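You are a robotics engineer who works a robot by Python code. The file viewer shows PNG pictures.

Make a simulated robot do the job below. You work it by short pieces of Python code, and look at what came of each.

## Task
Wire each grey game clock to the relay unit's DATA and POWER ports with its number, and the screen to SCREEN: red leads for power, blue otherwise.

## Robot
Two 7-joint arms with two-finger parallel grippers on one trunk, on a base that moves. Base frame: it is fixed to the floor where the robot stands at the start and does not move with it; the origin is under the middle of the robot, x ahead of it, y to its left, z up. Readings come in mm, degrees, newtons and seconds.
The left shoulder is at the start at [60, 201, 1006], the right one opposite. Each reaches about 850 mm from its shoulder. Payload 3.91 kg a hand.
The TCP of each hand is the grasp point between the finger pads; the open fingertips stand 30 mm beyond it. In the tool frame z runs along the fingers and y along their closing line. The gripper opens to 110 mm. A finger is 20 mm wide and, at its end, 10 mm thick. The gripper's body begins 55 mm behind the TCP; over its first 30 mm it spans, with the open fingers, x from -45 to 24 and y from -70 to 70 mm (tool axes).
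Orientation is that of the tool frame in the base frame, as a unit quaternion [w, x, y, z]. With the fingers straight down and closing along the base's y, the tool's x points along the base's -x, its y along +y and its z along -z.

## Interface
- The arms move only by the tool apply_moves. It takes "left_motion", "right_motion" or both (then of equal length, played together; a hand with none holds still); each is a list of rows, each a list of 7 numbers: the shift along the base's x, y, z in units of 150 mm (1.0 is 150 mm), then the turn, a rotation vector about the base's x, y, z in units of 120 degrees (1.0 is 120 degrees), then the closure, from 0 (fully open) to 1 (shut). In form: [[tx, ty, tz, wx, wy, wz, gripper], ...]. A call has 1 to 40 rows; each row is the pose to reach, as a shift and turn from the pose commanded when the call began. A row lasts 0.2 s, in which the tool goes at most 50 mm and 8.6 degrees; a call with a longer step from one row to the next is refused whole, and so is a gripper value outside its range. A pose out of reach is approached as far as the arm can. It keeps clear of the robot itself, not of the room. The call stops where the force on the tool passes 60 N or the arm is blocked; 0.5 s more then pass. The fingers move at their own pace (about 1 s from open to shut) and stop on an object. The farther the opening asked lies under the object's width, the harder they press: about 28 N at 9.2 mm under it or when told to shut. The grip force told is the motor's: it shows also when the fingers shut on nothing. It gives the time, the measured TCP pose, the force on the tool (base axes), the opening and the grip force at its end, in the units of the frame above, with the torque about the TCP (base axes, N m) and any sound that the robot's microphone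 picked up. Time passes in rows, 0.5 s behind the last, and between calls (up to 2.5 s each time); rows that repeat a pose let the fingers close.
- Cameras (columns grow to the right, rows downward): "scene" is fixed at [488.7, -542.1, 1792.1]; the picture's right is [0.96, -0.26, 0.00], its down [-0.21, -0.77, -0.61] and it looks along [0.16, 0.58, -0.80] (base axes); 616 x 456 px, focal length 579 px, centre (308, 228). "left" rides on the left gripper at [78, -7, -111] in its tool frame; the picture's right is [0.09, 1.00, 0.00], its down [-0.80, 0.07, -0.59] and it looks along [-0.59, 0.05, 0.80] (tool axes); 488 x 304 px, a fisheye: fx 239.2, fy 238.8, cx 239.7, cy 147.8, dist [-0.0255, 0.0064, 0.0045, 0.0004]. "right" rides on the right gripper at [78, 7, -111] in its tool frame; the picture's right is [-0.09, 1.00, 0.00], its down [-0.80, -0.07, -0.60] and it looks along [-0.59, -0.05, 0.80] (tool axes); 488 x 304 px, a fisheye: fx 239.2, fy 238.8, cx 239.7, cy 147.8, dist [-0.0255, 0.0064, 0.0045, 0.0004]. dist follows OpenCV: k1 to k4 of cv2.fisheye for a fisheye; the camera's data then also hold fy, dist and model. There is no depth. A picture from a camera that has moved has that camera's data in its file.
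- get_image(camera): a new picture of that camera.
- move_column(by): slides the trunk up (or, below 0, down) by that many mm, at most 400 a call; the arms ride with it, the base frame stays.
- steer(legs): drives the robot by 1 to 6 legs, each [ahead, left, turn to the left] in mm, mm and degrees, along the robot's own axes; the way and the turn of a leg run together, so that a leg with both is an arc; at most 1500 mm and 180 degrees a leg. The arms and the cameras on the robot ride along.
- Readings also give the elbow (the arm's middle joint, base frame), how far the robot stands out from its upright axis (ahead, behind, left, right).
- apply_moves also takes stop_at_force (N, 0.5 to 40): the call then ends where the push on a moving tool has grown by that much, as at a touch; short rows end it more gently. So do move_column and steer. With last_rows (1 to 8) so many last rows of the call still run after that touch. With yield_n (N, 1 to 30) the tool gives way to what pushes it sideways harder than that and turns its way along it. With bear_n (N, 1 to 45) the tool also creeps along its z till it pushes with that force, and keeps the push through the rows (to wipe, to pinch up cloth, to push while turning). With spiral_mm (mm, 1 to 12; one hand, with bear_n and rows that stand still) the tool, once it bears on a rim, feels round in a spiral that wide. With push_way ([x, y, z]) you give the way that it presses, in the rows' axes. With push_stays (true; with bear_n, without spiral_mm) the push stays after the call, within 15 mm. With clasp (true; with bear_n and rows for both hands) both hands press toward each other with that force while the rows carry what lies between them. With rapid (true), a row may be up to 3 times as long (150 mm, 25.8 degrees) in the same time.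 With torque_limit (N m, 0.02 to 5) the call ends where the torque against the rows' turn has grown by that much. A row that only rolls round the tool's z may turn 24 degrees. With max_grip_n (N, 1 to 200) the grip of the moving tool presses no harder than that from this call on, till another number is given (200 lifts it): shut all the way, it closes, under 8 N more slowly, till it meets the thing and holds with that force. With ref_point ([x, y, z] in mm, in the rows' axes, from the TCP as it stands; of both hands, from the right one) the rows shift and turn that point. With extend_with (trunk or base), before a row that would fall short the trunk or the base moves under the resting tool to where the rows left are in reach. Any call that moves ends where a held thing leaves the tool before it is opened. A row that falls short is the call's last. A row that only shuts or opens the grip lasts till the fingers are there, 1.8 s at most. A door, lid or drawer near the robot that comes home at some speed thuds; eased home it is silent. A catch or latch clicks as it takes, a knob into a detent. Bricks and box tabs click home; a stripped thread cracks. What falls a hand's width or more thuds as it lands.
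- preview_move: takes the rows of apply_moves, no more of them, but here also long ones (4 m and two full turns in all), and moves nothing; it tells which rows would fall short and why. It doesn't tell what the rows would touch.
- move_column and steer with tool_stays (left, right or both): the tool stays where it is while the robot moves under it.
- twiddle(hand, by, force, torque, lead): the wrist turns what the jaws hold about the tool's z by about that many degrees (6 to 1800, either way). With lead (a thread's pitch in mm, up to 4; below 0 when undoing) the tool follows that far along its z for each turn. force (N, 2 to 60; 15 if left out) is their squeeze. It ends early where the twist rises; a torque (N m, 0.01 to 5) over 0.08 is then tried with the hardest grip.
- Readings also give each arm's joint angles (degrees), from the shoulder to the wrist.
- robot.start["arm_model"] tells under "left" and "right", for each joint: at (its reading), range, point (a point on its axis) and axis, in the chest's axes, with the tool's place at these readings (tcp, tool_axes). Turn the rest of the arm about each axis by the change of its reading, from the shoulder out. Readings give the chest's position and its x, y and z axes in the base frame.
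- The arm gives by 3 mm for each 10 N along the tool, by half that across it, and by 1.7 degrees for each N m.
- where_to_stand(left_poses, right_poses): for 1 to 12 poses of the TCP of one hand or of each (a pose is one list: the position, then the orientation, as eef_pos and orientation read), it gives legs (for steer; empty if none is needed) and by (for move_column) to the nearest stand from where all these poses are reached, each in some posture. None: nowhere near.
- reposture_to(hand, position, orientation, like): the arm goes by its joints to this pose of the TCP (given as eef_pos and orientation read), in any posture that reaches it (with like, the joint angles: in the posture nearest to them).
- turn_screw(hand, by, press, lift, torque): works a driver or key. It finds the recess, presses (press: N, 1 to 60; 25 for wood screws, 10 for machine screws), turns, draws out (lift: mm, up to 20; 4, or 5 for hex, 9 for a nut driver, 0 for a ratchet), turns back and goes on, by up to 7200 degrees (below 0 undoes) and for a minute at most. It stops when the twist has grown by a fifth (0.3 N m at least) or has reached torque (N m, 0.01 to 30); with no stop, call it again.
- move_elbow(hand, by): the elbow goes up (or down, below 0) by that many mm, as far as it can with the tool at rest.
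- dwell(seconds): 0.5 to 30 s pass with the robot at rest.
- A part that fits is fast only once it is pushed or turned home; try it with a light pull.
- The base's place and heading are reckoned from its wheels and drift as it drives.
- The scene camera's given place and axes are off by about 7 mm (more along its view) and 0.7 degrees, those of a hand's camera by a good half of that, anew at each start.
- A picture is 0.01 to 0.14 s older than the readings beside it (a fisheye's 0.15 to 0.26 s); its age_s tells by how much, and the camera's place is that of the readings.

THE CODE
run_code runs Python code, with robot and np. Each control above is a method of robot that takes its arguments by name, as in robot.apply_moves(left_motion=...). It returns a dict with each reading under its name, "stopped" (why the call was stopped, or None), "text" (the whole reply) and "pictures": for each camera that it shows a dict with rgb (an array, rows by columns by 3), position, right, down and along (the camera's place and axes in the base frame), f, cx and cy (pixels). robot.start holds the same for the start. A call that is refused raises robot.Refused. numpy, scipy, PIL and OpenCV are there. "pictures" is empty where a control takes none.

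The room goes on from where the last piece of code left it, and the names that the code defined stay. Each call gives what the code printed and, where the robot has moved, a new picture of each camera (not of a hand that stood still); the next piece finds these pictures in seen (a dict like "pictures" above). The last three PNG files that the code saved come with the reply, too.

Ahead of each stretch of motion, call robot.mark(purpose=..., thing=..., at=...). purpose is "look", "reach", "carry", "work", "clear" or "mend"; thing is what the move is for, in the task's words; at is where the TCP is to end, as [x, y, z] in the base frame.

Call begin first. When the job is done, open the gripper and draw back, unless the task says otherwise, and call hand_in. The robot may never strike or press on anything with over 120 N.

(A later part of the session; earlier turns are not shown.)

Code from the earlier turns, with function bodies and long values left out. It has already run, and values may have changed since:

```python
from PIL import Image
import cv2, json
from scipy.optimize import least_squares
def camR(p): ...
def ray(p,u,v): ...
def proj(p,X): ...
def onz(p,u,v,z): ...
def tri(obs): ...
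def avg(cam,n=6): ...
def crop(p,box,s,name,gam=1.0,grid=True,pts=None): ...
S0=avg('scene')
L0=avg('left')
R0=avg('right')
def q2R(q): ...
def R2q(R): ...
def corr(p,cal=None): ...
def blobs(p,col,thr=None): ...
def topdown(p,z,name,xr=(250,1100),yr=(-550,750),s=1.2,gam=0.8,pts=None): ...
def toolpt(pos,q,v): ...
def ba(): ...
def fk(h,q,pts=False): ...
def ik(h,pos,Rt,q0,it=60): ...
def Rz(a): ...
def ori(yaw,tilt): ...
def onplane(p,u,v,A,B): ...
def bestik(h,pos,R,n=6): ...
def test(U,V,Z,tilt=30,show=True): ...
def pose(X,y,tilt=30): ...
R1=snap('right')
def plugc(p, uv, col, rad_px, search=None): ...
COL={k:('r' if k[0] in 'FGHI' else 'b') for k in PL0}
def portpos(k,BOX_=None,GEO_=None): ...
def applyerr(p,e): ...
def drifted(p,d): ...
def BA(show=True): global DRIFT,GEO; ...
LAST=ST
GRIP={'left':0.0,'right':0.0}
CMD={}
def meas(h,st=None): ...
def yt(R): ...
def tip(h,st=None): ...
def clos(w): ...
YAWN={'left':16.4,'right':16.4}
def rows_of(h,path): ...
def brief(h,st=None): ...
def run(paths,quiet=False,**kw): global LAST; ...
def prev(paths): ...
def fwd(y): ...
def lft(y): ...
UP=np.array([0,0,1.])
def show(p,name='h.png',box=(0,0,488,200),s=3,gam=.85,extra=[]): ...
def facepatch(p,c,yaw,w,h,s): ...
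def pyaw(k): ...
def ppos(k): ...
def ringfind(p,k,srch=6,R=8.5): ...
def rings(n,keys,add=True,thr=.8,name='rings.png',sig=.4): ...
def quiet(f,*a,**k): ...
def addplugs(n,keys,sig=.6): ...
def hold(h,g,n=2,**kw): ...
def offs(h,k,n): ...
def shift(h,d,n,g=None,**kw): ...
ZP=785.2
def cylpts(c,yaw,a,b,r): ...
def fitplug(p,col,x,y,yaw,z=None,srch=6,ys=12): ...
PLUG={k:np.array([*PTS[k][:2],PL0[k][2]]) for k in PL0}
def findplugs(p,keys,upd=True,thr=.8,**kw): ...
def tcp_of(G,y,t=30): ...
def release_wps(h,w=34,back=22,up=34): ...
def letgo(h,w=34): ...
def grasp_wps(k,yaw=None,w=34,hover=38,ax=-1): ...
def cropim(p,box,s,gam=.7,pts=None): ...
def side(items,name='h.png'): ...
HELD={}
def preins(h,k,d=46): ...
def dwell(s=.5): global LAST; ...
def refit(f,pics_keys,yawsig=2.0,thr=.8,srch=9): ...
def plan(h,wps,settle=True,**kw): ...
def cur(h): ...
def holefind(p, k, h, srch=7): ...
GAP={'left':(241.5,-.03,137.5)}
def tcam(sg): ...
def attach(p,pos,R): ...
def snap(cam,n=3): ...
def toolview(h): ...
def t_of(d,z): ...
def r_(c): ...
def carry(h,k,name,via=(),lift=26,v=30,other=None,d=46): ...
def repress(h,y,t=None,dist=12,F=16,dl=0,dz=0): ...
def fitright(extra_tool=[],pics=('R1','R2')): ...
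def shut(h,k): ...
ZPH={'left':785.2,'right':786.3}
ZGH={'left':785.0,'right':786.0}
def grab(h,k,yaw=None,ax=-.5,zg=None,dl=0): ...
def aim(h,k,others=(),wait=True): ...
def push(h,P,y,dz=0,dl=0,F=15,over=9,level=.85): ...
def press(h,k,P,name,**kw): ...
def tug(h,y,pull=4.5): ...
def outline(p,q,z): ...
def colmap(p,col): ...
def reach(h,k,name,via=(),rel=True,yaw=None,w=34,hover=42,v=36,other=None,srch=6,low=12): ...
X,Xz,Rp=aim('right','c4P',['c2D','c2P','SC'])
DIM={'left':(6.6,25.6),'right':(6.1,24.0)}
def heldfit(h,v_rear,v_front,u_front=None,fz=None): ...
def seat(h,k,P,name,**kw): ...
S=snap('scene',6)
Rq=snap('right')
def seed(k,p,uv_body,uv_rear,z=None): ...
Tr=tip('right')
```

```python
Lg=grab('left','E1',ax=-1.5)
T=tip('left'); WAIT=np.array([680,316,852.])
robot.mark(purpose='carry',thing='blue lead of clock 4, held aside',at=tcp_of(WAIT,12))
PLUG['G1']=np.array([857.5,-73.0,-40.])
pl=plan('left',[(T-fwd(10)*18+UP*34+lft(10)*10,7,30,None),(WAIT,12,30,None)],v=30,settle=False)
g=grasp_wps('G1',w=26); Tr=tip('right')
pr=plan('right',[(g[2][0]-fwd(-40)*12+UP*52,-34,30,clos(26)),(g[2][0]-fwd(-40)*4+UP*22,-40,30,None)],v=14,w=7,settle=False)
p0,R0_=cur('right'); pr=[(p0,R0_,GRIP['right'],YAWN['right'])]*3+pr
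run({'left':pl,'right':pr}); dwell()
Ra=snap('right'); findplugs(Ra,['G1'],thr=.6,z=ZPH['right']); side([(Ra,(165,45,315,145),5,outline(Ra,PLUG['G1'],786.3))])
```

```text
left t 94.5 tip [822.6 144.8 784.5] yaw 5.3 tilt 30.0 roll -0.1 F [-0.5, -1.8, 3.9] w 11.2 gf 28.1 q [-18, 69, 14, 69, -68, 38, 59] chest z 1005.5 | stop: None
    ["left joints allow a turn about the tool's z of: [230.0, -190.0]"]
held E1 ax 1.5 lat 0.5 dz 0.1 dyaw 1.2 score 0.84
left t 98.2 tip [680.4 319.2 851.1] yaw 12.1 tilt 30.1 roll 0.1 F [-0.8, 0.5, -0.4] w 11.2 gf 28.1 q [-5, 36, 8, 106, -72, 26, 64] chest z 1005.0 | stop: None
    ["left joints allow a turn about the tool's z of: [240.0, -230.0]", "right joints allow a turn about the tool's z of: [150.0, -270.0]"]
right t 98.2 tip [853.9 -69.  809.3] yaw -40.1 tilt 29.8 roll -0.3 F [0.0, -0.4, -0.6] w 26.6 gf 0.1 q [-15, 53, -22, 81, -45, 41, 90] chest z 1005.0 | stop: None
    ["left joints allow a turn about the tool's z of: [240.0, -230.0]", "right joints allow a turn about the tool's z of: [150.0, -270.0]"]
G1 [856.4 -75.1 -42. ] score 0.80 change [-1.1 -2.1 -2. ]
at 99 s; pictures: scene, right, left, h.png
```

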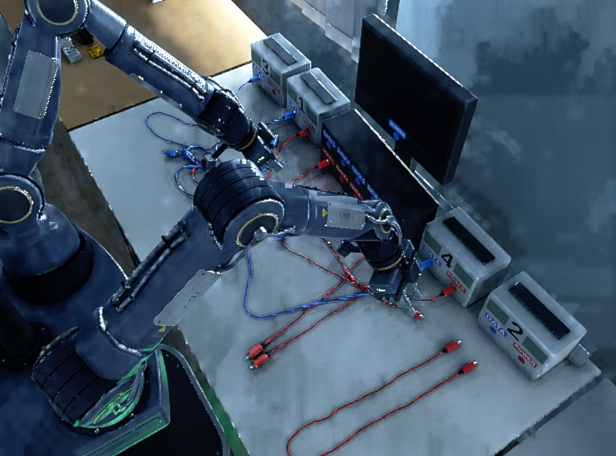

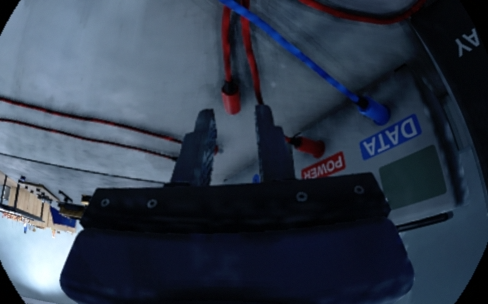

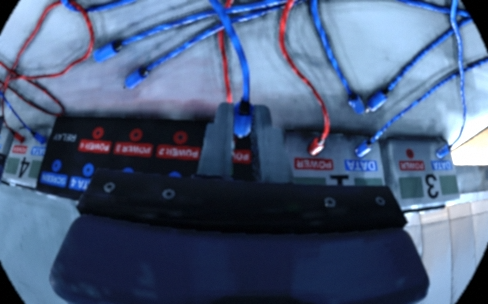

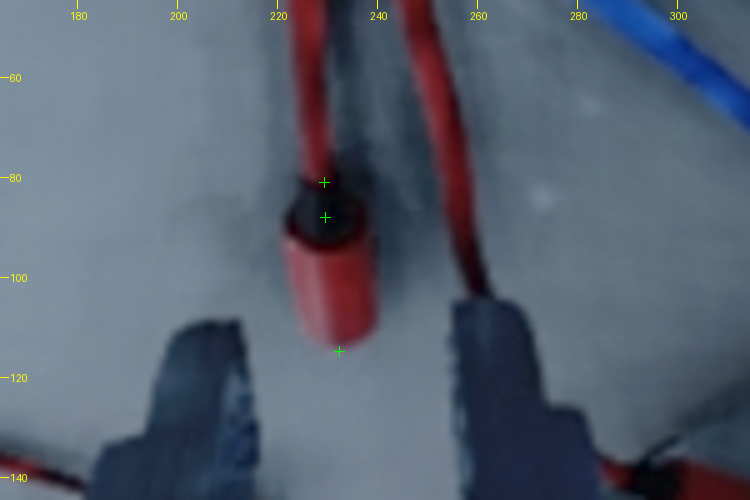

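```python
x,y_,a=PLUG['G1']; G=np.array([x,y_,ZGH['right']])-fwd(a)*1
pa=plan('right',[(G+UP*15-lft(a)*3-fwd(a)*2,a,30,clos(22)),(G+UP*5-lft(a)*3,a,30,None),(G-lft(a)*2,a,30,None)],v=7,settle=False)
pa+= [pa[-1],(pa[-1][0],pa[-1][1],1.0,pa[-1][3])]
run({'right':pa})
def inhand(h,k):
    p=snap(h); T=tip(h); yy=yt(meas(h)[1])[0]
    q,s=fitplug(p,COL[k],T[0],T[1],yy,z=ZPH[h],srch=6,ys=0)
    d=np.r_[q[:2],ZPH[h]]-T; HELD[h]=dict(k=k,ax=d@fwd(yy),lat=d@lft(yy),dz=d[2],pic=p)
    print('held',k,'ax %.1f lat %.1f dz %.1f dyaw %.1f score %.2f'%(d@fwd(yy),d@lft(yy),d[2],(q[2]-yy+180)%360-180,s)); return p
Rg=inhand('right','G1'); side([(Rg,(165,45,315,160),4)])
```

```text
right t 100.7 tip [855.7 -75.5 787.3] yaw -41.9 tilt 30.5 roll 0.5 F [3.2, 1.3, 4.5] w 11.8 gf 28.1 q [-15, 56, -24, 81, -45, 38, 93] chest z 1005.0 | stop: None
    ["right joints allow a turn about the tool's z of: [150.0, -280.0]"]
held G1 ax 0.0 lat -0.2 dz -1.2 dyaw -0.6 score 0.66
at 101 s; pictures: scene, right, h.png
```

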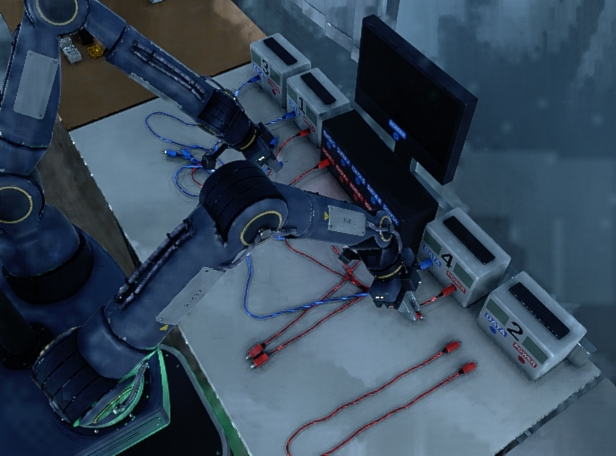

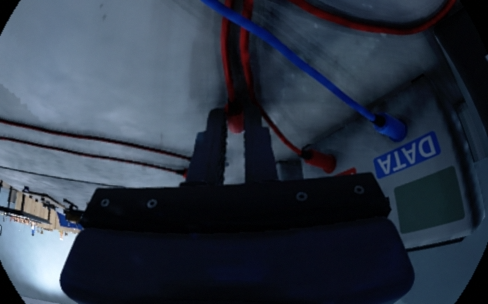

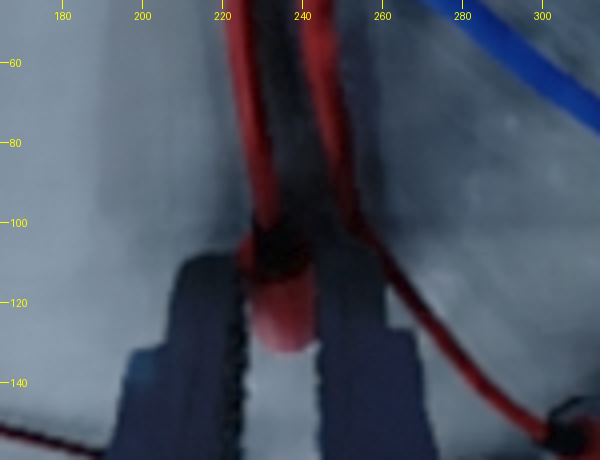

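```python
carry('right','P4','red lead to relay POWER 4',via=[(np.array([838,-30,842.]),-26,30,None),(np.array([815,60,838.]),-2,30,None)],lift=32,v=28)
X,Xz,Rp=aim('right','P4',['P3','P2','SC','D3'])
```

```text
right t 103.6 tip [802.1 146.8 808.2] yaw 13.1 tilt 29.6 roll -0.3 F [0.5, 0.4, 0.1] w 11.8 gf 28.1 q [-22, 55, -8, 86, -55, 27, 64] chest z 1006.8 | stop: None
    ["right joints allow a turn about the tool's z of: [200.0, -240.0]"]
P3 [311.1 144.2] score 0.92 left,up (np.float64(1.3), np.float64(0.2)) 
P2 [371.  140.3] score 0.92 left,up (np.float64(1.0), np.float64(0.2)) 
SC [177.  217.3] score 0.21 left,up (np.float64(7.0), np.float64(3.9)) REJ
D3 [326.8 208.2] score 0.09 left,up (np.float64(7.0), np.float64(3.3)) REJ
hole P4 [233.  141.1] score 0.62 left -6.0 up -7.5 | at port height: fwd -15.7 left -4.6
plug line [[233.1, 99.0], [237.1, 135.0], [240.2, 145.9]] F [0.2, 0.1, -0.1]
at 104 s; pictures: scene, right, h.png
```

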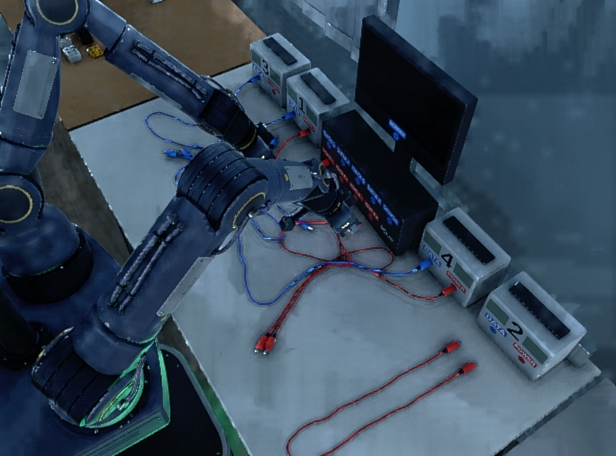

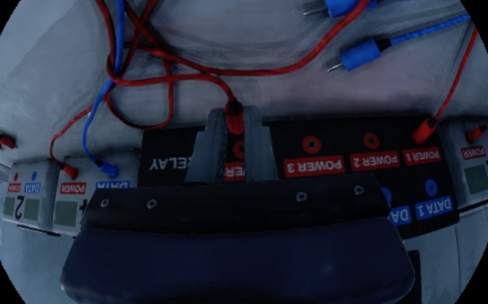

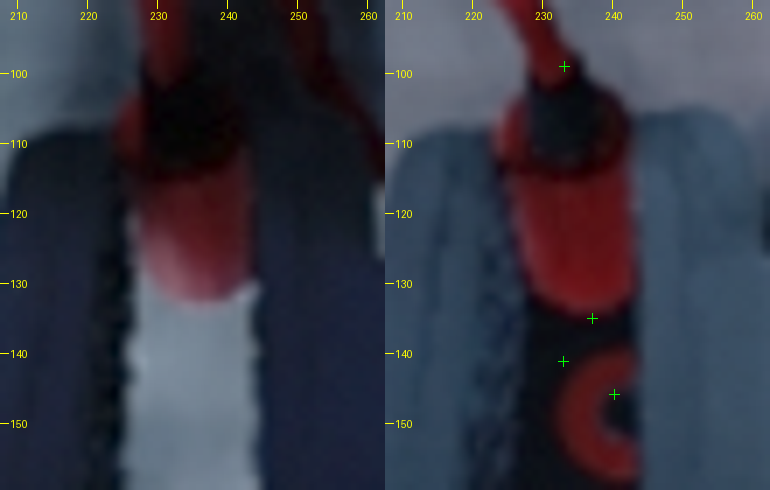

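```python
GAP['right']=(235.7,0,138.5)
X,uv,Xz=holefind(Rp,'P4','right',srch=4)
print(proj(corr(Rp),ppos('P4')+lft(13)*1.3+UP*.2))
heldfit('right',100,134,236,fz=-1.0)
ok=seat('right','P4',ppos('P4')+lft(13)*1.5+UP*.2,'red lead into relay POWER 4',over=12,level=.6)
```

```text
hole P4 [241.7 148.7] score 0.89 left 1.4 up 0.3 | at port height: fwd 0.7 left 1.4
[241.59150616 148.5725943 ]
front 10.8 ahead, 0.0 up, pitch 3.1, lat -0.6
to go 37.2, lat 1.9, up 1.4, tilt 28.1
right t 107.0 tip [833.8 156.5 809.6] yaw 13.3 tilt 27.6 roll 0.2 F [0.4, -0.3, 0.7] w 11.8 gf 28.0 q [-16, 58, -1, 75, -50, 34, 53] chest z 1006.7 | stop: stopped in row 12 (right hand): the force on the tool changed by as much as was asked; the commanded pose now lies on the row's line, as far along as the tool got
    ["right joints allow a turn about the tool's z of: [190.0, -230.0]", 'heard: snap', "stopped in row 12 (right hand): the force on the tool changed by as much as was asked; the commanded pose now lies on the row's line, as far along as the tool got"]
barrel to face 4.7 lat -0.1 up 0.1 torque [-0.07, 0.09, 0.0]
tug: went -0.1, pull 8.8 N []
OK
at 108 s; pictures: scene, right, h.png
```

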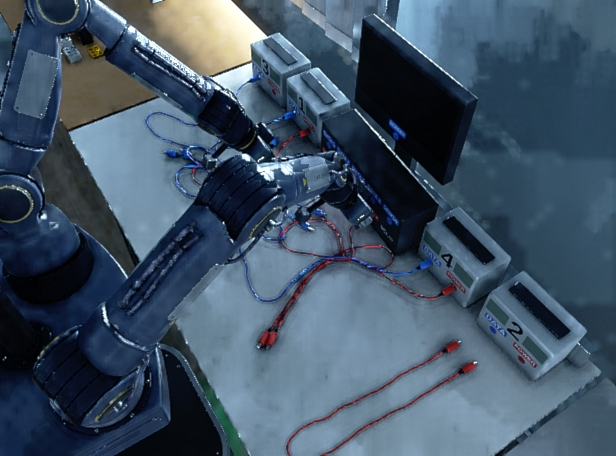

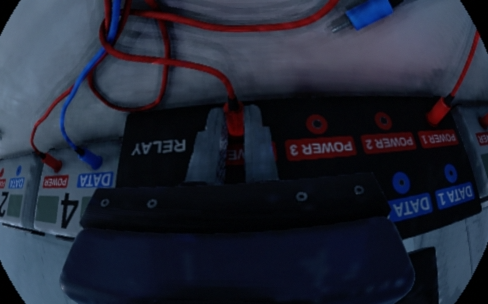

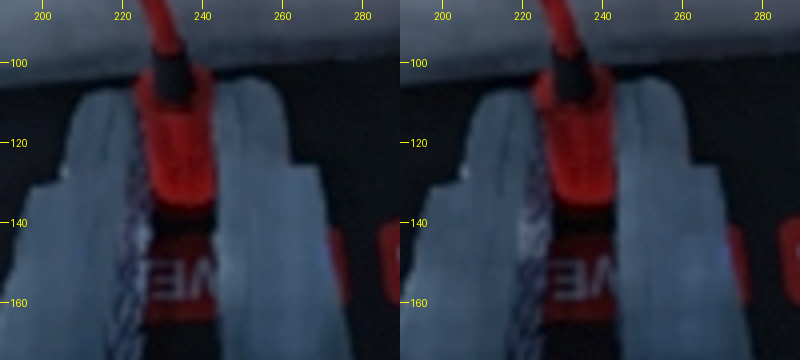

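```python
def tug(h,y,pull=3.2):
    F=np.array(LAST[h+'_wrist_force'])@fwd(y)
    if F>2: print('already pulling',round(F,1)); return True
    d=-F*.45+pull; T0=tip(h); shift(h,-fwd(y)*d,2,quiet=True); CMD.pop(h,None); F=np.array(LAST[h+'_wrist_force'])@fwd(y)
    print('tug: went %.1f, pull %.1f N'%((tip(h)-T0)@fwd(y),F),[l for l in LAST['text'].split('\n') if 'heard' in l]); return F>1.2
letgo('right')
def delay(h,path,n):
    p0,R0_=cur(h); return [(p0,R0_,GRIP[h],YAWN[h])]*n+path
pr=plan('right',release_wps('right',back=30,up=45)+[(np.array([815,0,900.]),14,30,None),(np.array([850,-170,900.]),14,30,None)],v=40,settle=False)
G,y=preins('left','D4')
robot.mark(purpose='carry',thing='blue lead to relay DATA 4',at=tcp_of(G+fwd(y)*33,y))
pl=delay('left',plan('left',[(np.array([755,225,866.]),13,30,None),(G,y,30,None)],v=30,settle=False),4)
run({'left':pl,'right':pr})
X,Xz,Lp=aim('left','D4',['D3','D2','SC','P3'])
```

```text
left t 113.0 tip [803.4 147.2 863.3] yaw 13.2 tilt 30.3 roll -0.0 F [0.4, -0.1, 0.1] w 11.2 gf 28.0 q [-23, 60, 14, 72, -63, 46, 64] chest z 1006.6 | stop: None
    ["left joints allow a turn about the tool's z of: [240.0, -180.0]", "right joints allow a turn about the tool's z of: [240.0, -200.0]"]
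right t 113.0 tip [ 847.  -174.1  899.4] yaw 13.7 tilt 29.5 roll -0.3 F [-0.1, -0.4, 0.0] w 33.8 gf 0.1 q [27, 28, 12, 91, -30, 30, 1] chest z 1006.6 | stop: None
    ["left joints allow a turn about the tool's z of: [240.0, -180.0]", "right joints allow a turn about the tool's z of: [240.0, -200.0]"]
D3 [310.  149.3] score 0.96 left,up (np.float64(3.7), np.float64(-0.8)) 
D2 [366.7 153.6] score 0.95 left,up (np.float64(4.3), np.float64(-0.7)) 
SC [169.6 139.3] score 0.96 left,up (np.float64(2.3), np.float64(-0.8)) 
P3 [304.8  98.7] score 0.89 left,up (np.float64(3.4), np.float64(-1.3)) 
hole D4 [240.8 144.2] score 0.92 left 2.9 up -0.8 | at port height: fwd -1.8 left 2.8
plug line [[244.0, 99.3], [240.1, 135.6], [237.7, 145.1]] F [0.1, -0.4, -0.1]
at 114 s; pictures: scene, right, left, h.png
```

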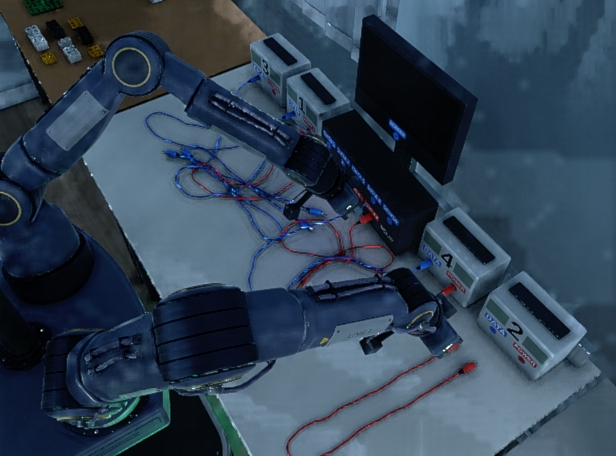

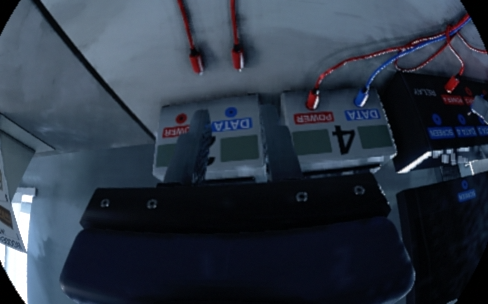

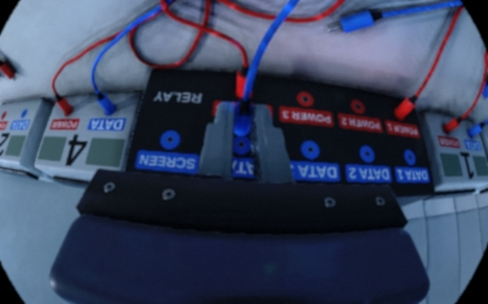

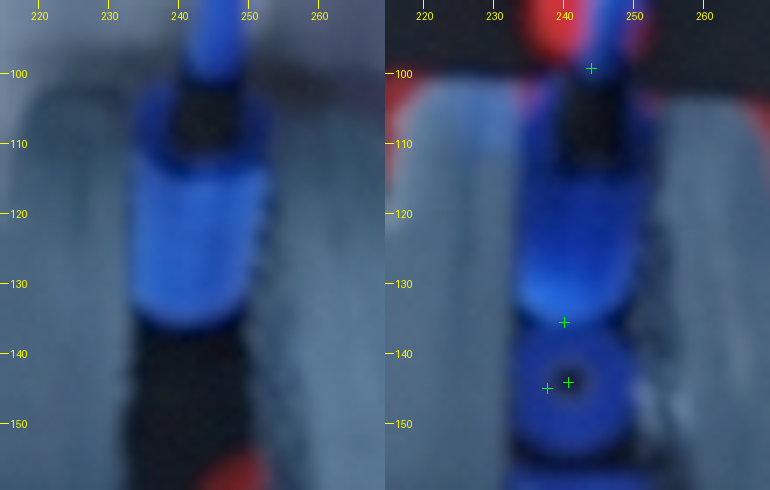

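```python
heldfit('left',100.3,136.3,240.5)
ok=seat('left','D4',Xz,'blue lead into relay DATA 4',over=12,level=.6)
```

```text
front 15.1 ahead, 0.6 up, pitch 1.5, lat 0.3
to go 29.9, lat 2.3, up -0.8, tilt 29.1
left t 116.2 tip [833.6 155.  863.1] yaw 13.0 tilt 28.6 roll 0.4 F [-4.7, 1.1, 1.7] w 11.2 gf 27.4 q [-21, 65, 16, 61, -59, 51, 55] chest z 1006.6 | stop: stopped in row 11 (left hand): the force on the tool changed by as much as was asked; the commanded pose now lies on the row's line, as far along as the tool got
    ["left joints allow a turn about the tool's z of: [230.0, -170.0]", 'heard: snap', "stopped in row 11 (left hand): the force on the tool changed by as much as was asked; the commanded pose now lies on the row's line, as far along as the tool got"]
barrel to face -0.9 lat 1.8 up 0.2 torque [0.05, -0.01, 0.08]
tug: went -0.8, pull 8.6 N []
OK
at 117 s; pictures: scene, left, h.png
```

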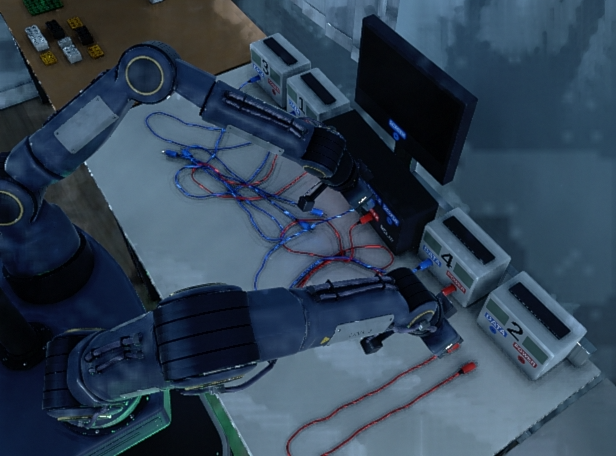

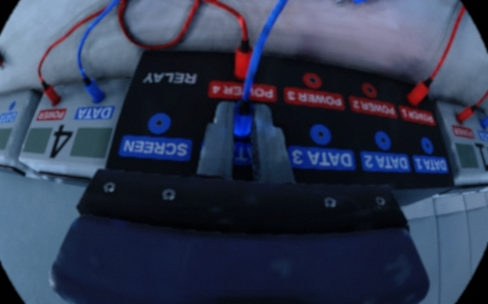

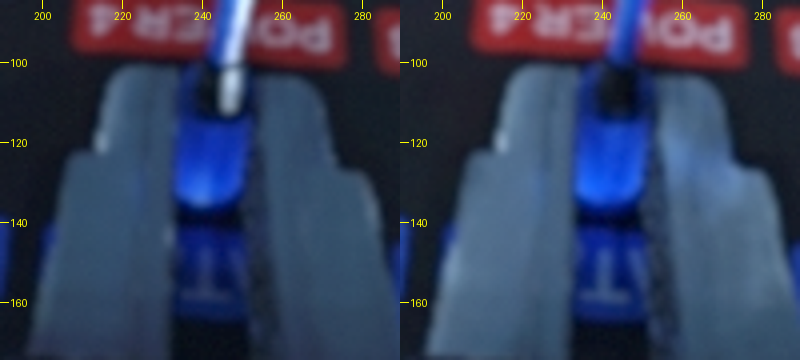

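```python
letgo('left')
robot.mark(purpose='look',thing='crossings of the piled leads',at=tcp_of([535,320,915],17,0))
run({'left':plan('left',release_wps('left',back=34,up=42)+[(np.array([680,240,925.]),15,16,clos(80)),(np.array([535,320,915.]),17,0,0)],v=40,settle=False)})
dwell()
La=snap('left',6); S=snap('scene',6)
o=topdown(corr(La),784,'t.png',xr=(430,800),yr=(60,620),s=2.8)
o=topdown(corr(S),784,'s.png',xr=(400,900),yr=(-120,640),s=2)
```

```text
left t 121.5 tip [528.5 319.3 913.6] yaw 17.0 tilt -0.6 roll -0.0 F [-0.8, -0.1, 0.5] w 108.8 gf 0.1 q [7, 22, 22, 107, -31, 63, 32] chest z 1005.4 | stop: None
    ["left joints allow a turn about the tool's z of: [230.0, -150.0]"]
at 122 s; pictures: scene, left, t.png, s.png
```

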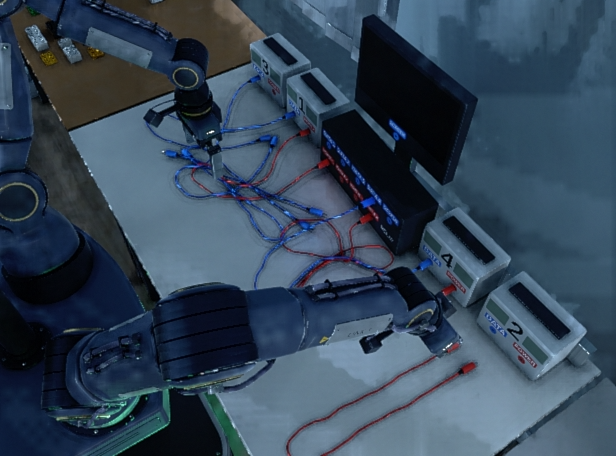

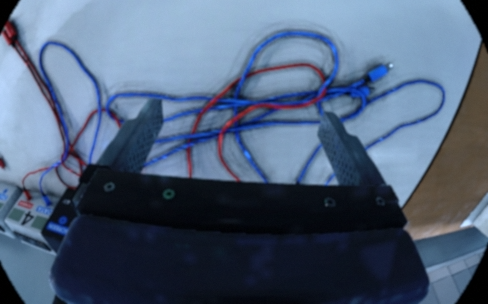

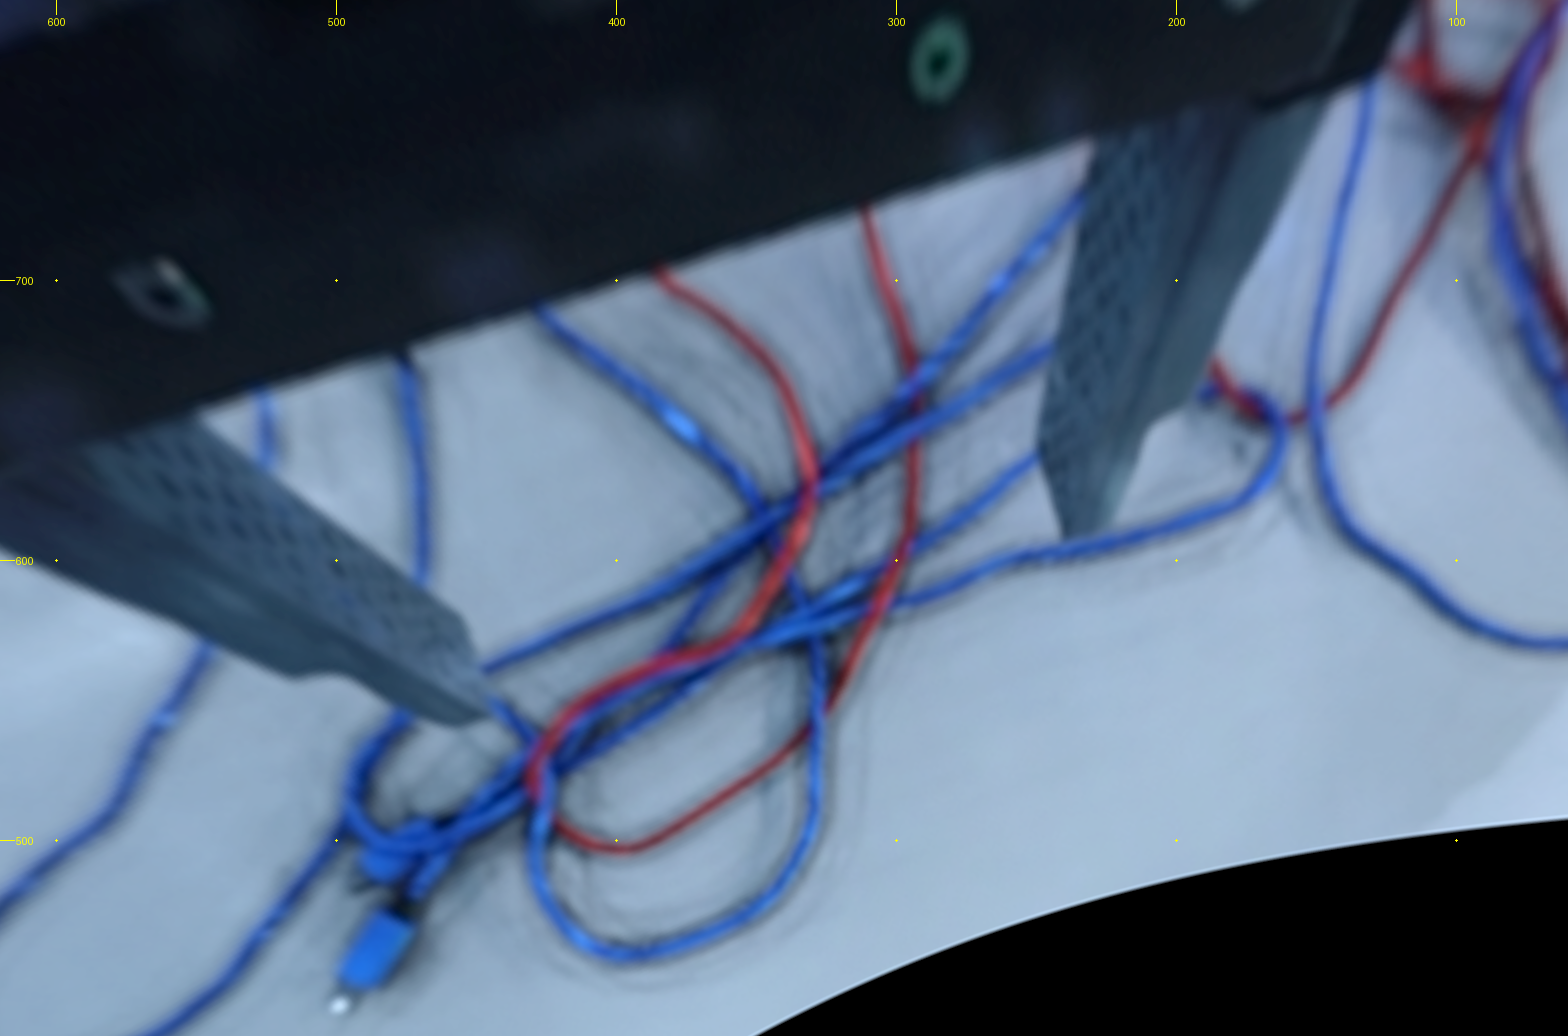

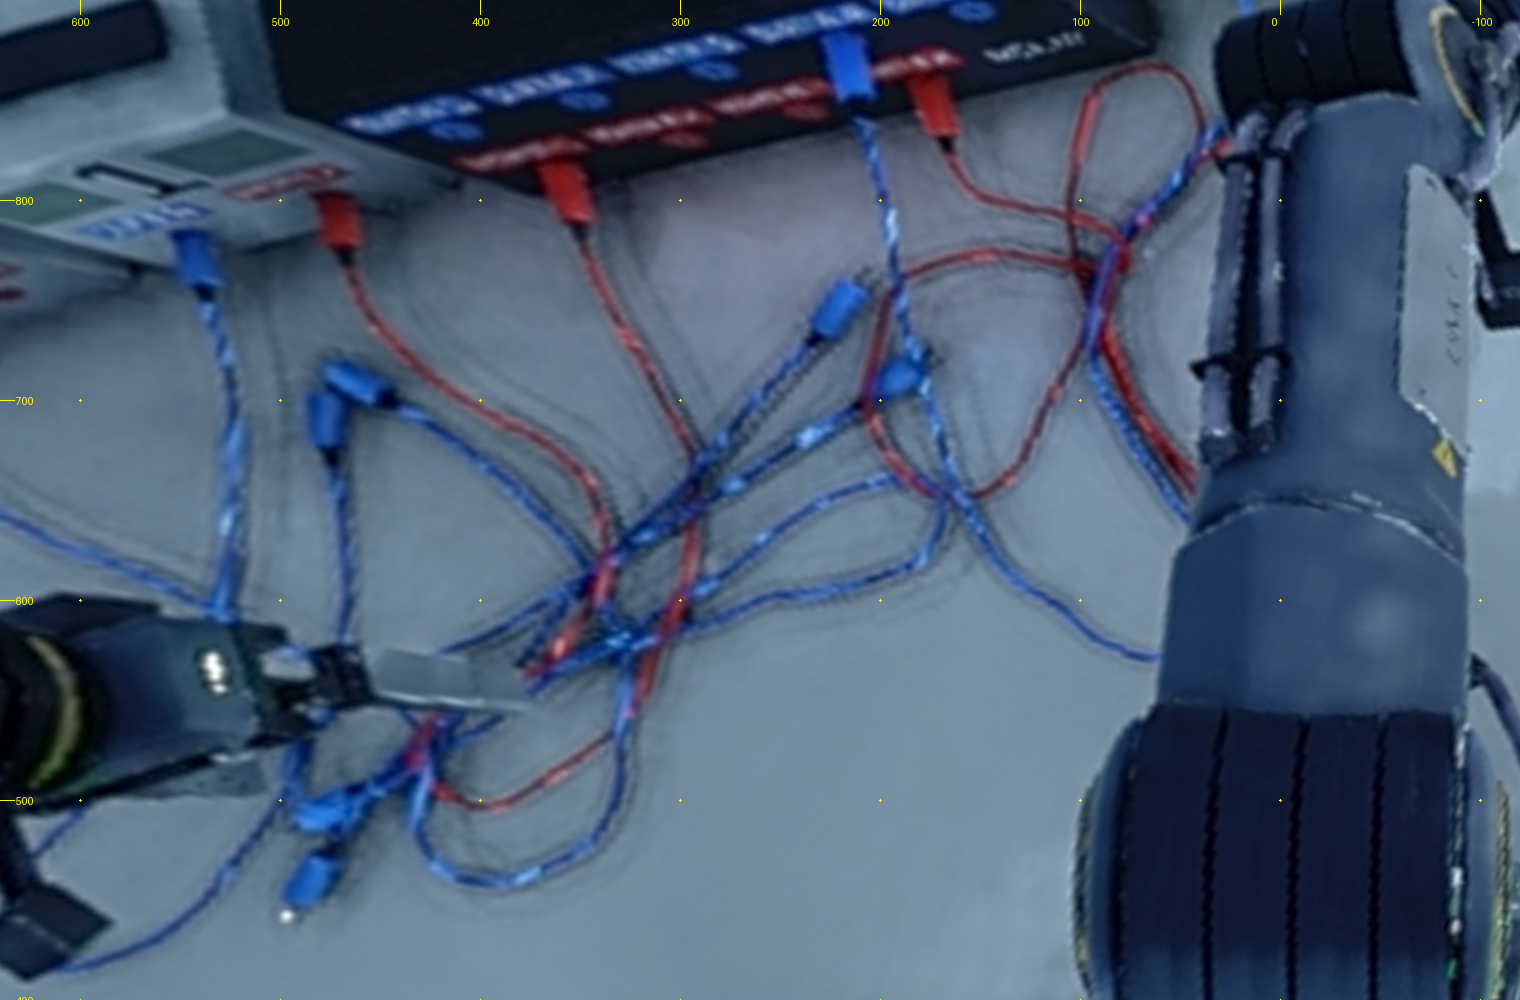

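```python
def sharp(p,s=1.2,a=1.5):
    q=dict(p); f=p['rgb'].astype(np.float32); q['rgb']=np.clip(f+a*(f-cv2.GaussianBlur(f,(0,0),s)),0,255).astype(np.uint8); return q
def td(p,z,xr,yr,s,gam=.8):
    o=topdown(p,z,'/dev/null' if False else 't.png',xr=xr,yr=yr,s=s,gam=gam); return Image.open('t.png').copy()
def grid(ims,nx,name):
    w,h=ims[0].size; a=Image.new('RGB',(w*nx,h*((len(ims)+nx-1)//nx)))
    for i,m in enumerate(ims): a.paste(m,((i%nx)*w,(i//nx)*h))
    a.save(name)
xr,yr=(390,570),(150,370)
grid([td(corr(sharp(p)),786,xr,yr,3.5) for p in (S0,L0,R0,R1)],2,'t.png')
crop(sharp(La,1.5,2.0),(190,20,410,140),7,'h.png',.9)
```

```text
at 122 s; pictures: t.png, h.png
```

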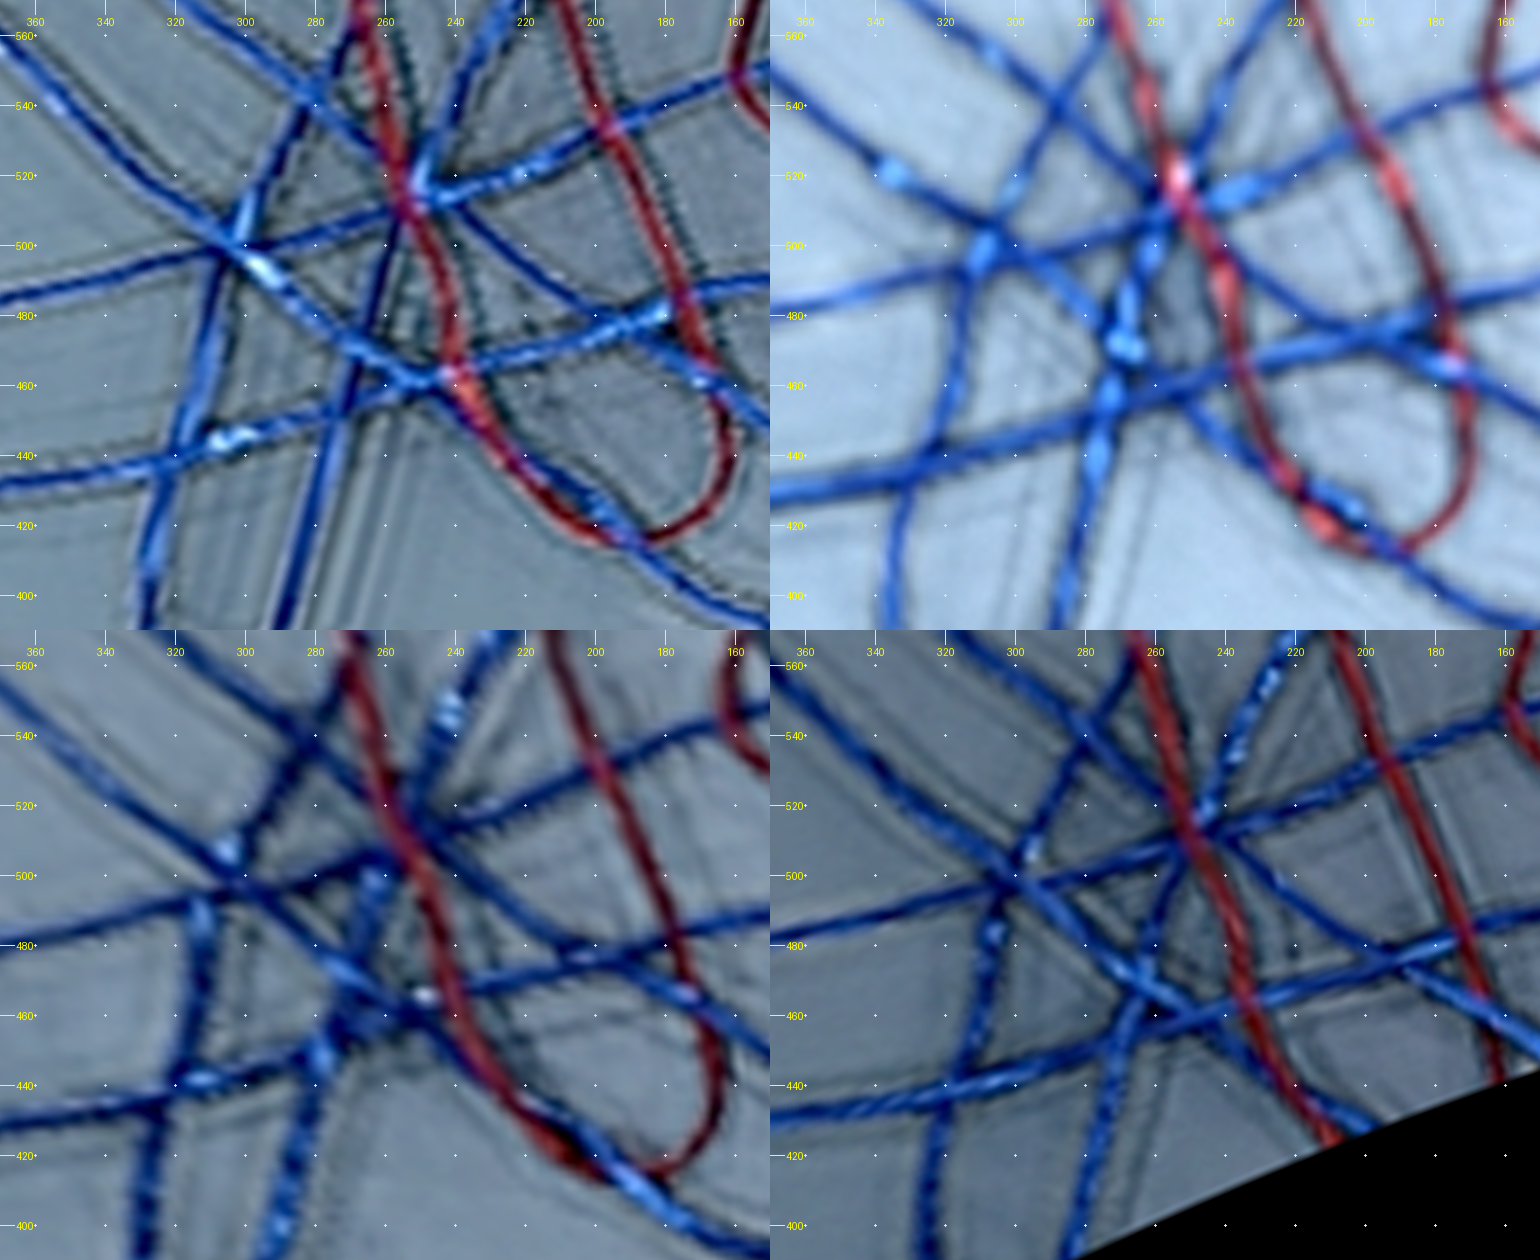

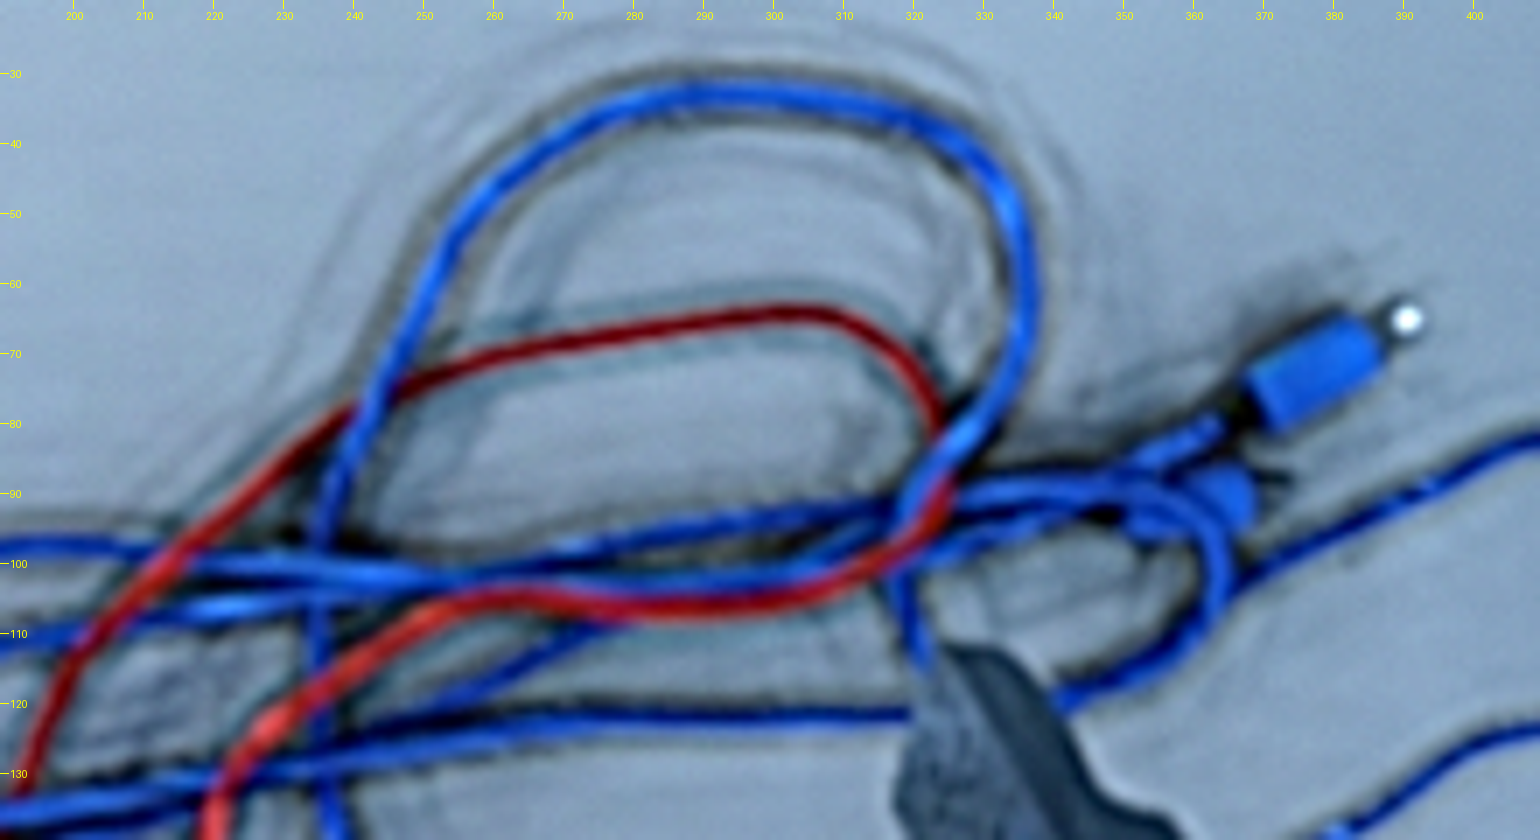

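```python
Sc=corr(S)
PLUG['K1']=np.array([745,220,-47.]);PLUG['K2']=np.array([712,188,-55.]);PLUG['C2']=np.array([690,478,0.]);PLUG['B2']=np.array([710,460,58.])
findplugs(S,['K1','K2','C2','B2'],thr=.6)
X=np.r_[PLUG['K2'][:2],ZP]; a=PLUG['K2'][2]
robot.mark(purpose='reach',thing='blue lead for clock 2, first plug',at=tcp_of(X,a))
pr=plan('right',[(np.array([760,20,905.]),-20,30,None),(X-fwd(a)*30+UP*75,a,30,clos(30))],v=36,settle=False)
pl=plan('left',[(np.array([500,530,930.]),5,5,None)],v=34,settle=False)
prev({'right':pr})
run({'left':pl,'right':pr}); dwell()
Ra=snap('right',5); La=snap('left',5)
crop(Ra,(110,0,370,170),5,'h.png',.65)
crop(sharp(La,1.5,1.5),(20,20,330,180),5,'l.png',.9)
```

```text
K1 [744.8 220.2 -38.9] score 0.94 change [-0.2  0.2  8.1] 
K2 [712.  188.3 -55. ] score 0.81 change [0.  0.3 0. ] 
C2 [688.4 475.6   9.6] score 0.71 change [-1.6 -2.4  9.6] 
B2 [706.8 458.5  60.3] score 0.80 change [-3.2 -1.5  2.3] 
every row is in reach
left t 125.8 tip [502.1 528.  929.6] yaw 5.2 tilt 5.0 roll -0.1 F [0.8, -0.5, -1.6] w 108.8 gf 0.0 q [33, 17, 20, 94, -26, 62, -16] chest z 1005.2 | stop: None
    ["left joints allow a turn about the tool's z of: [180.0, -200.0]", "right joints allow a turn about the tool's z of: [90.0, -300.0]"]
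right t 125.8 tip [694.3 211.3 860.4] yaw -54.5 tilt 30.1 roll -0.2 F [-0.1, -0.1, -0.3] w 30.6 gf 0.0 q [-44, 68, -14, 60, -32, 78, 119] chest z 1005.2 | stop: None
    ["left joints allow a turn about the tool's z of: [180.0, -200.0]", "right joints allow a turn about the tool's z of: [90.0, -300.0]"]
at 126 s; pictures: scene, right, left, h.png, l.png
```

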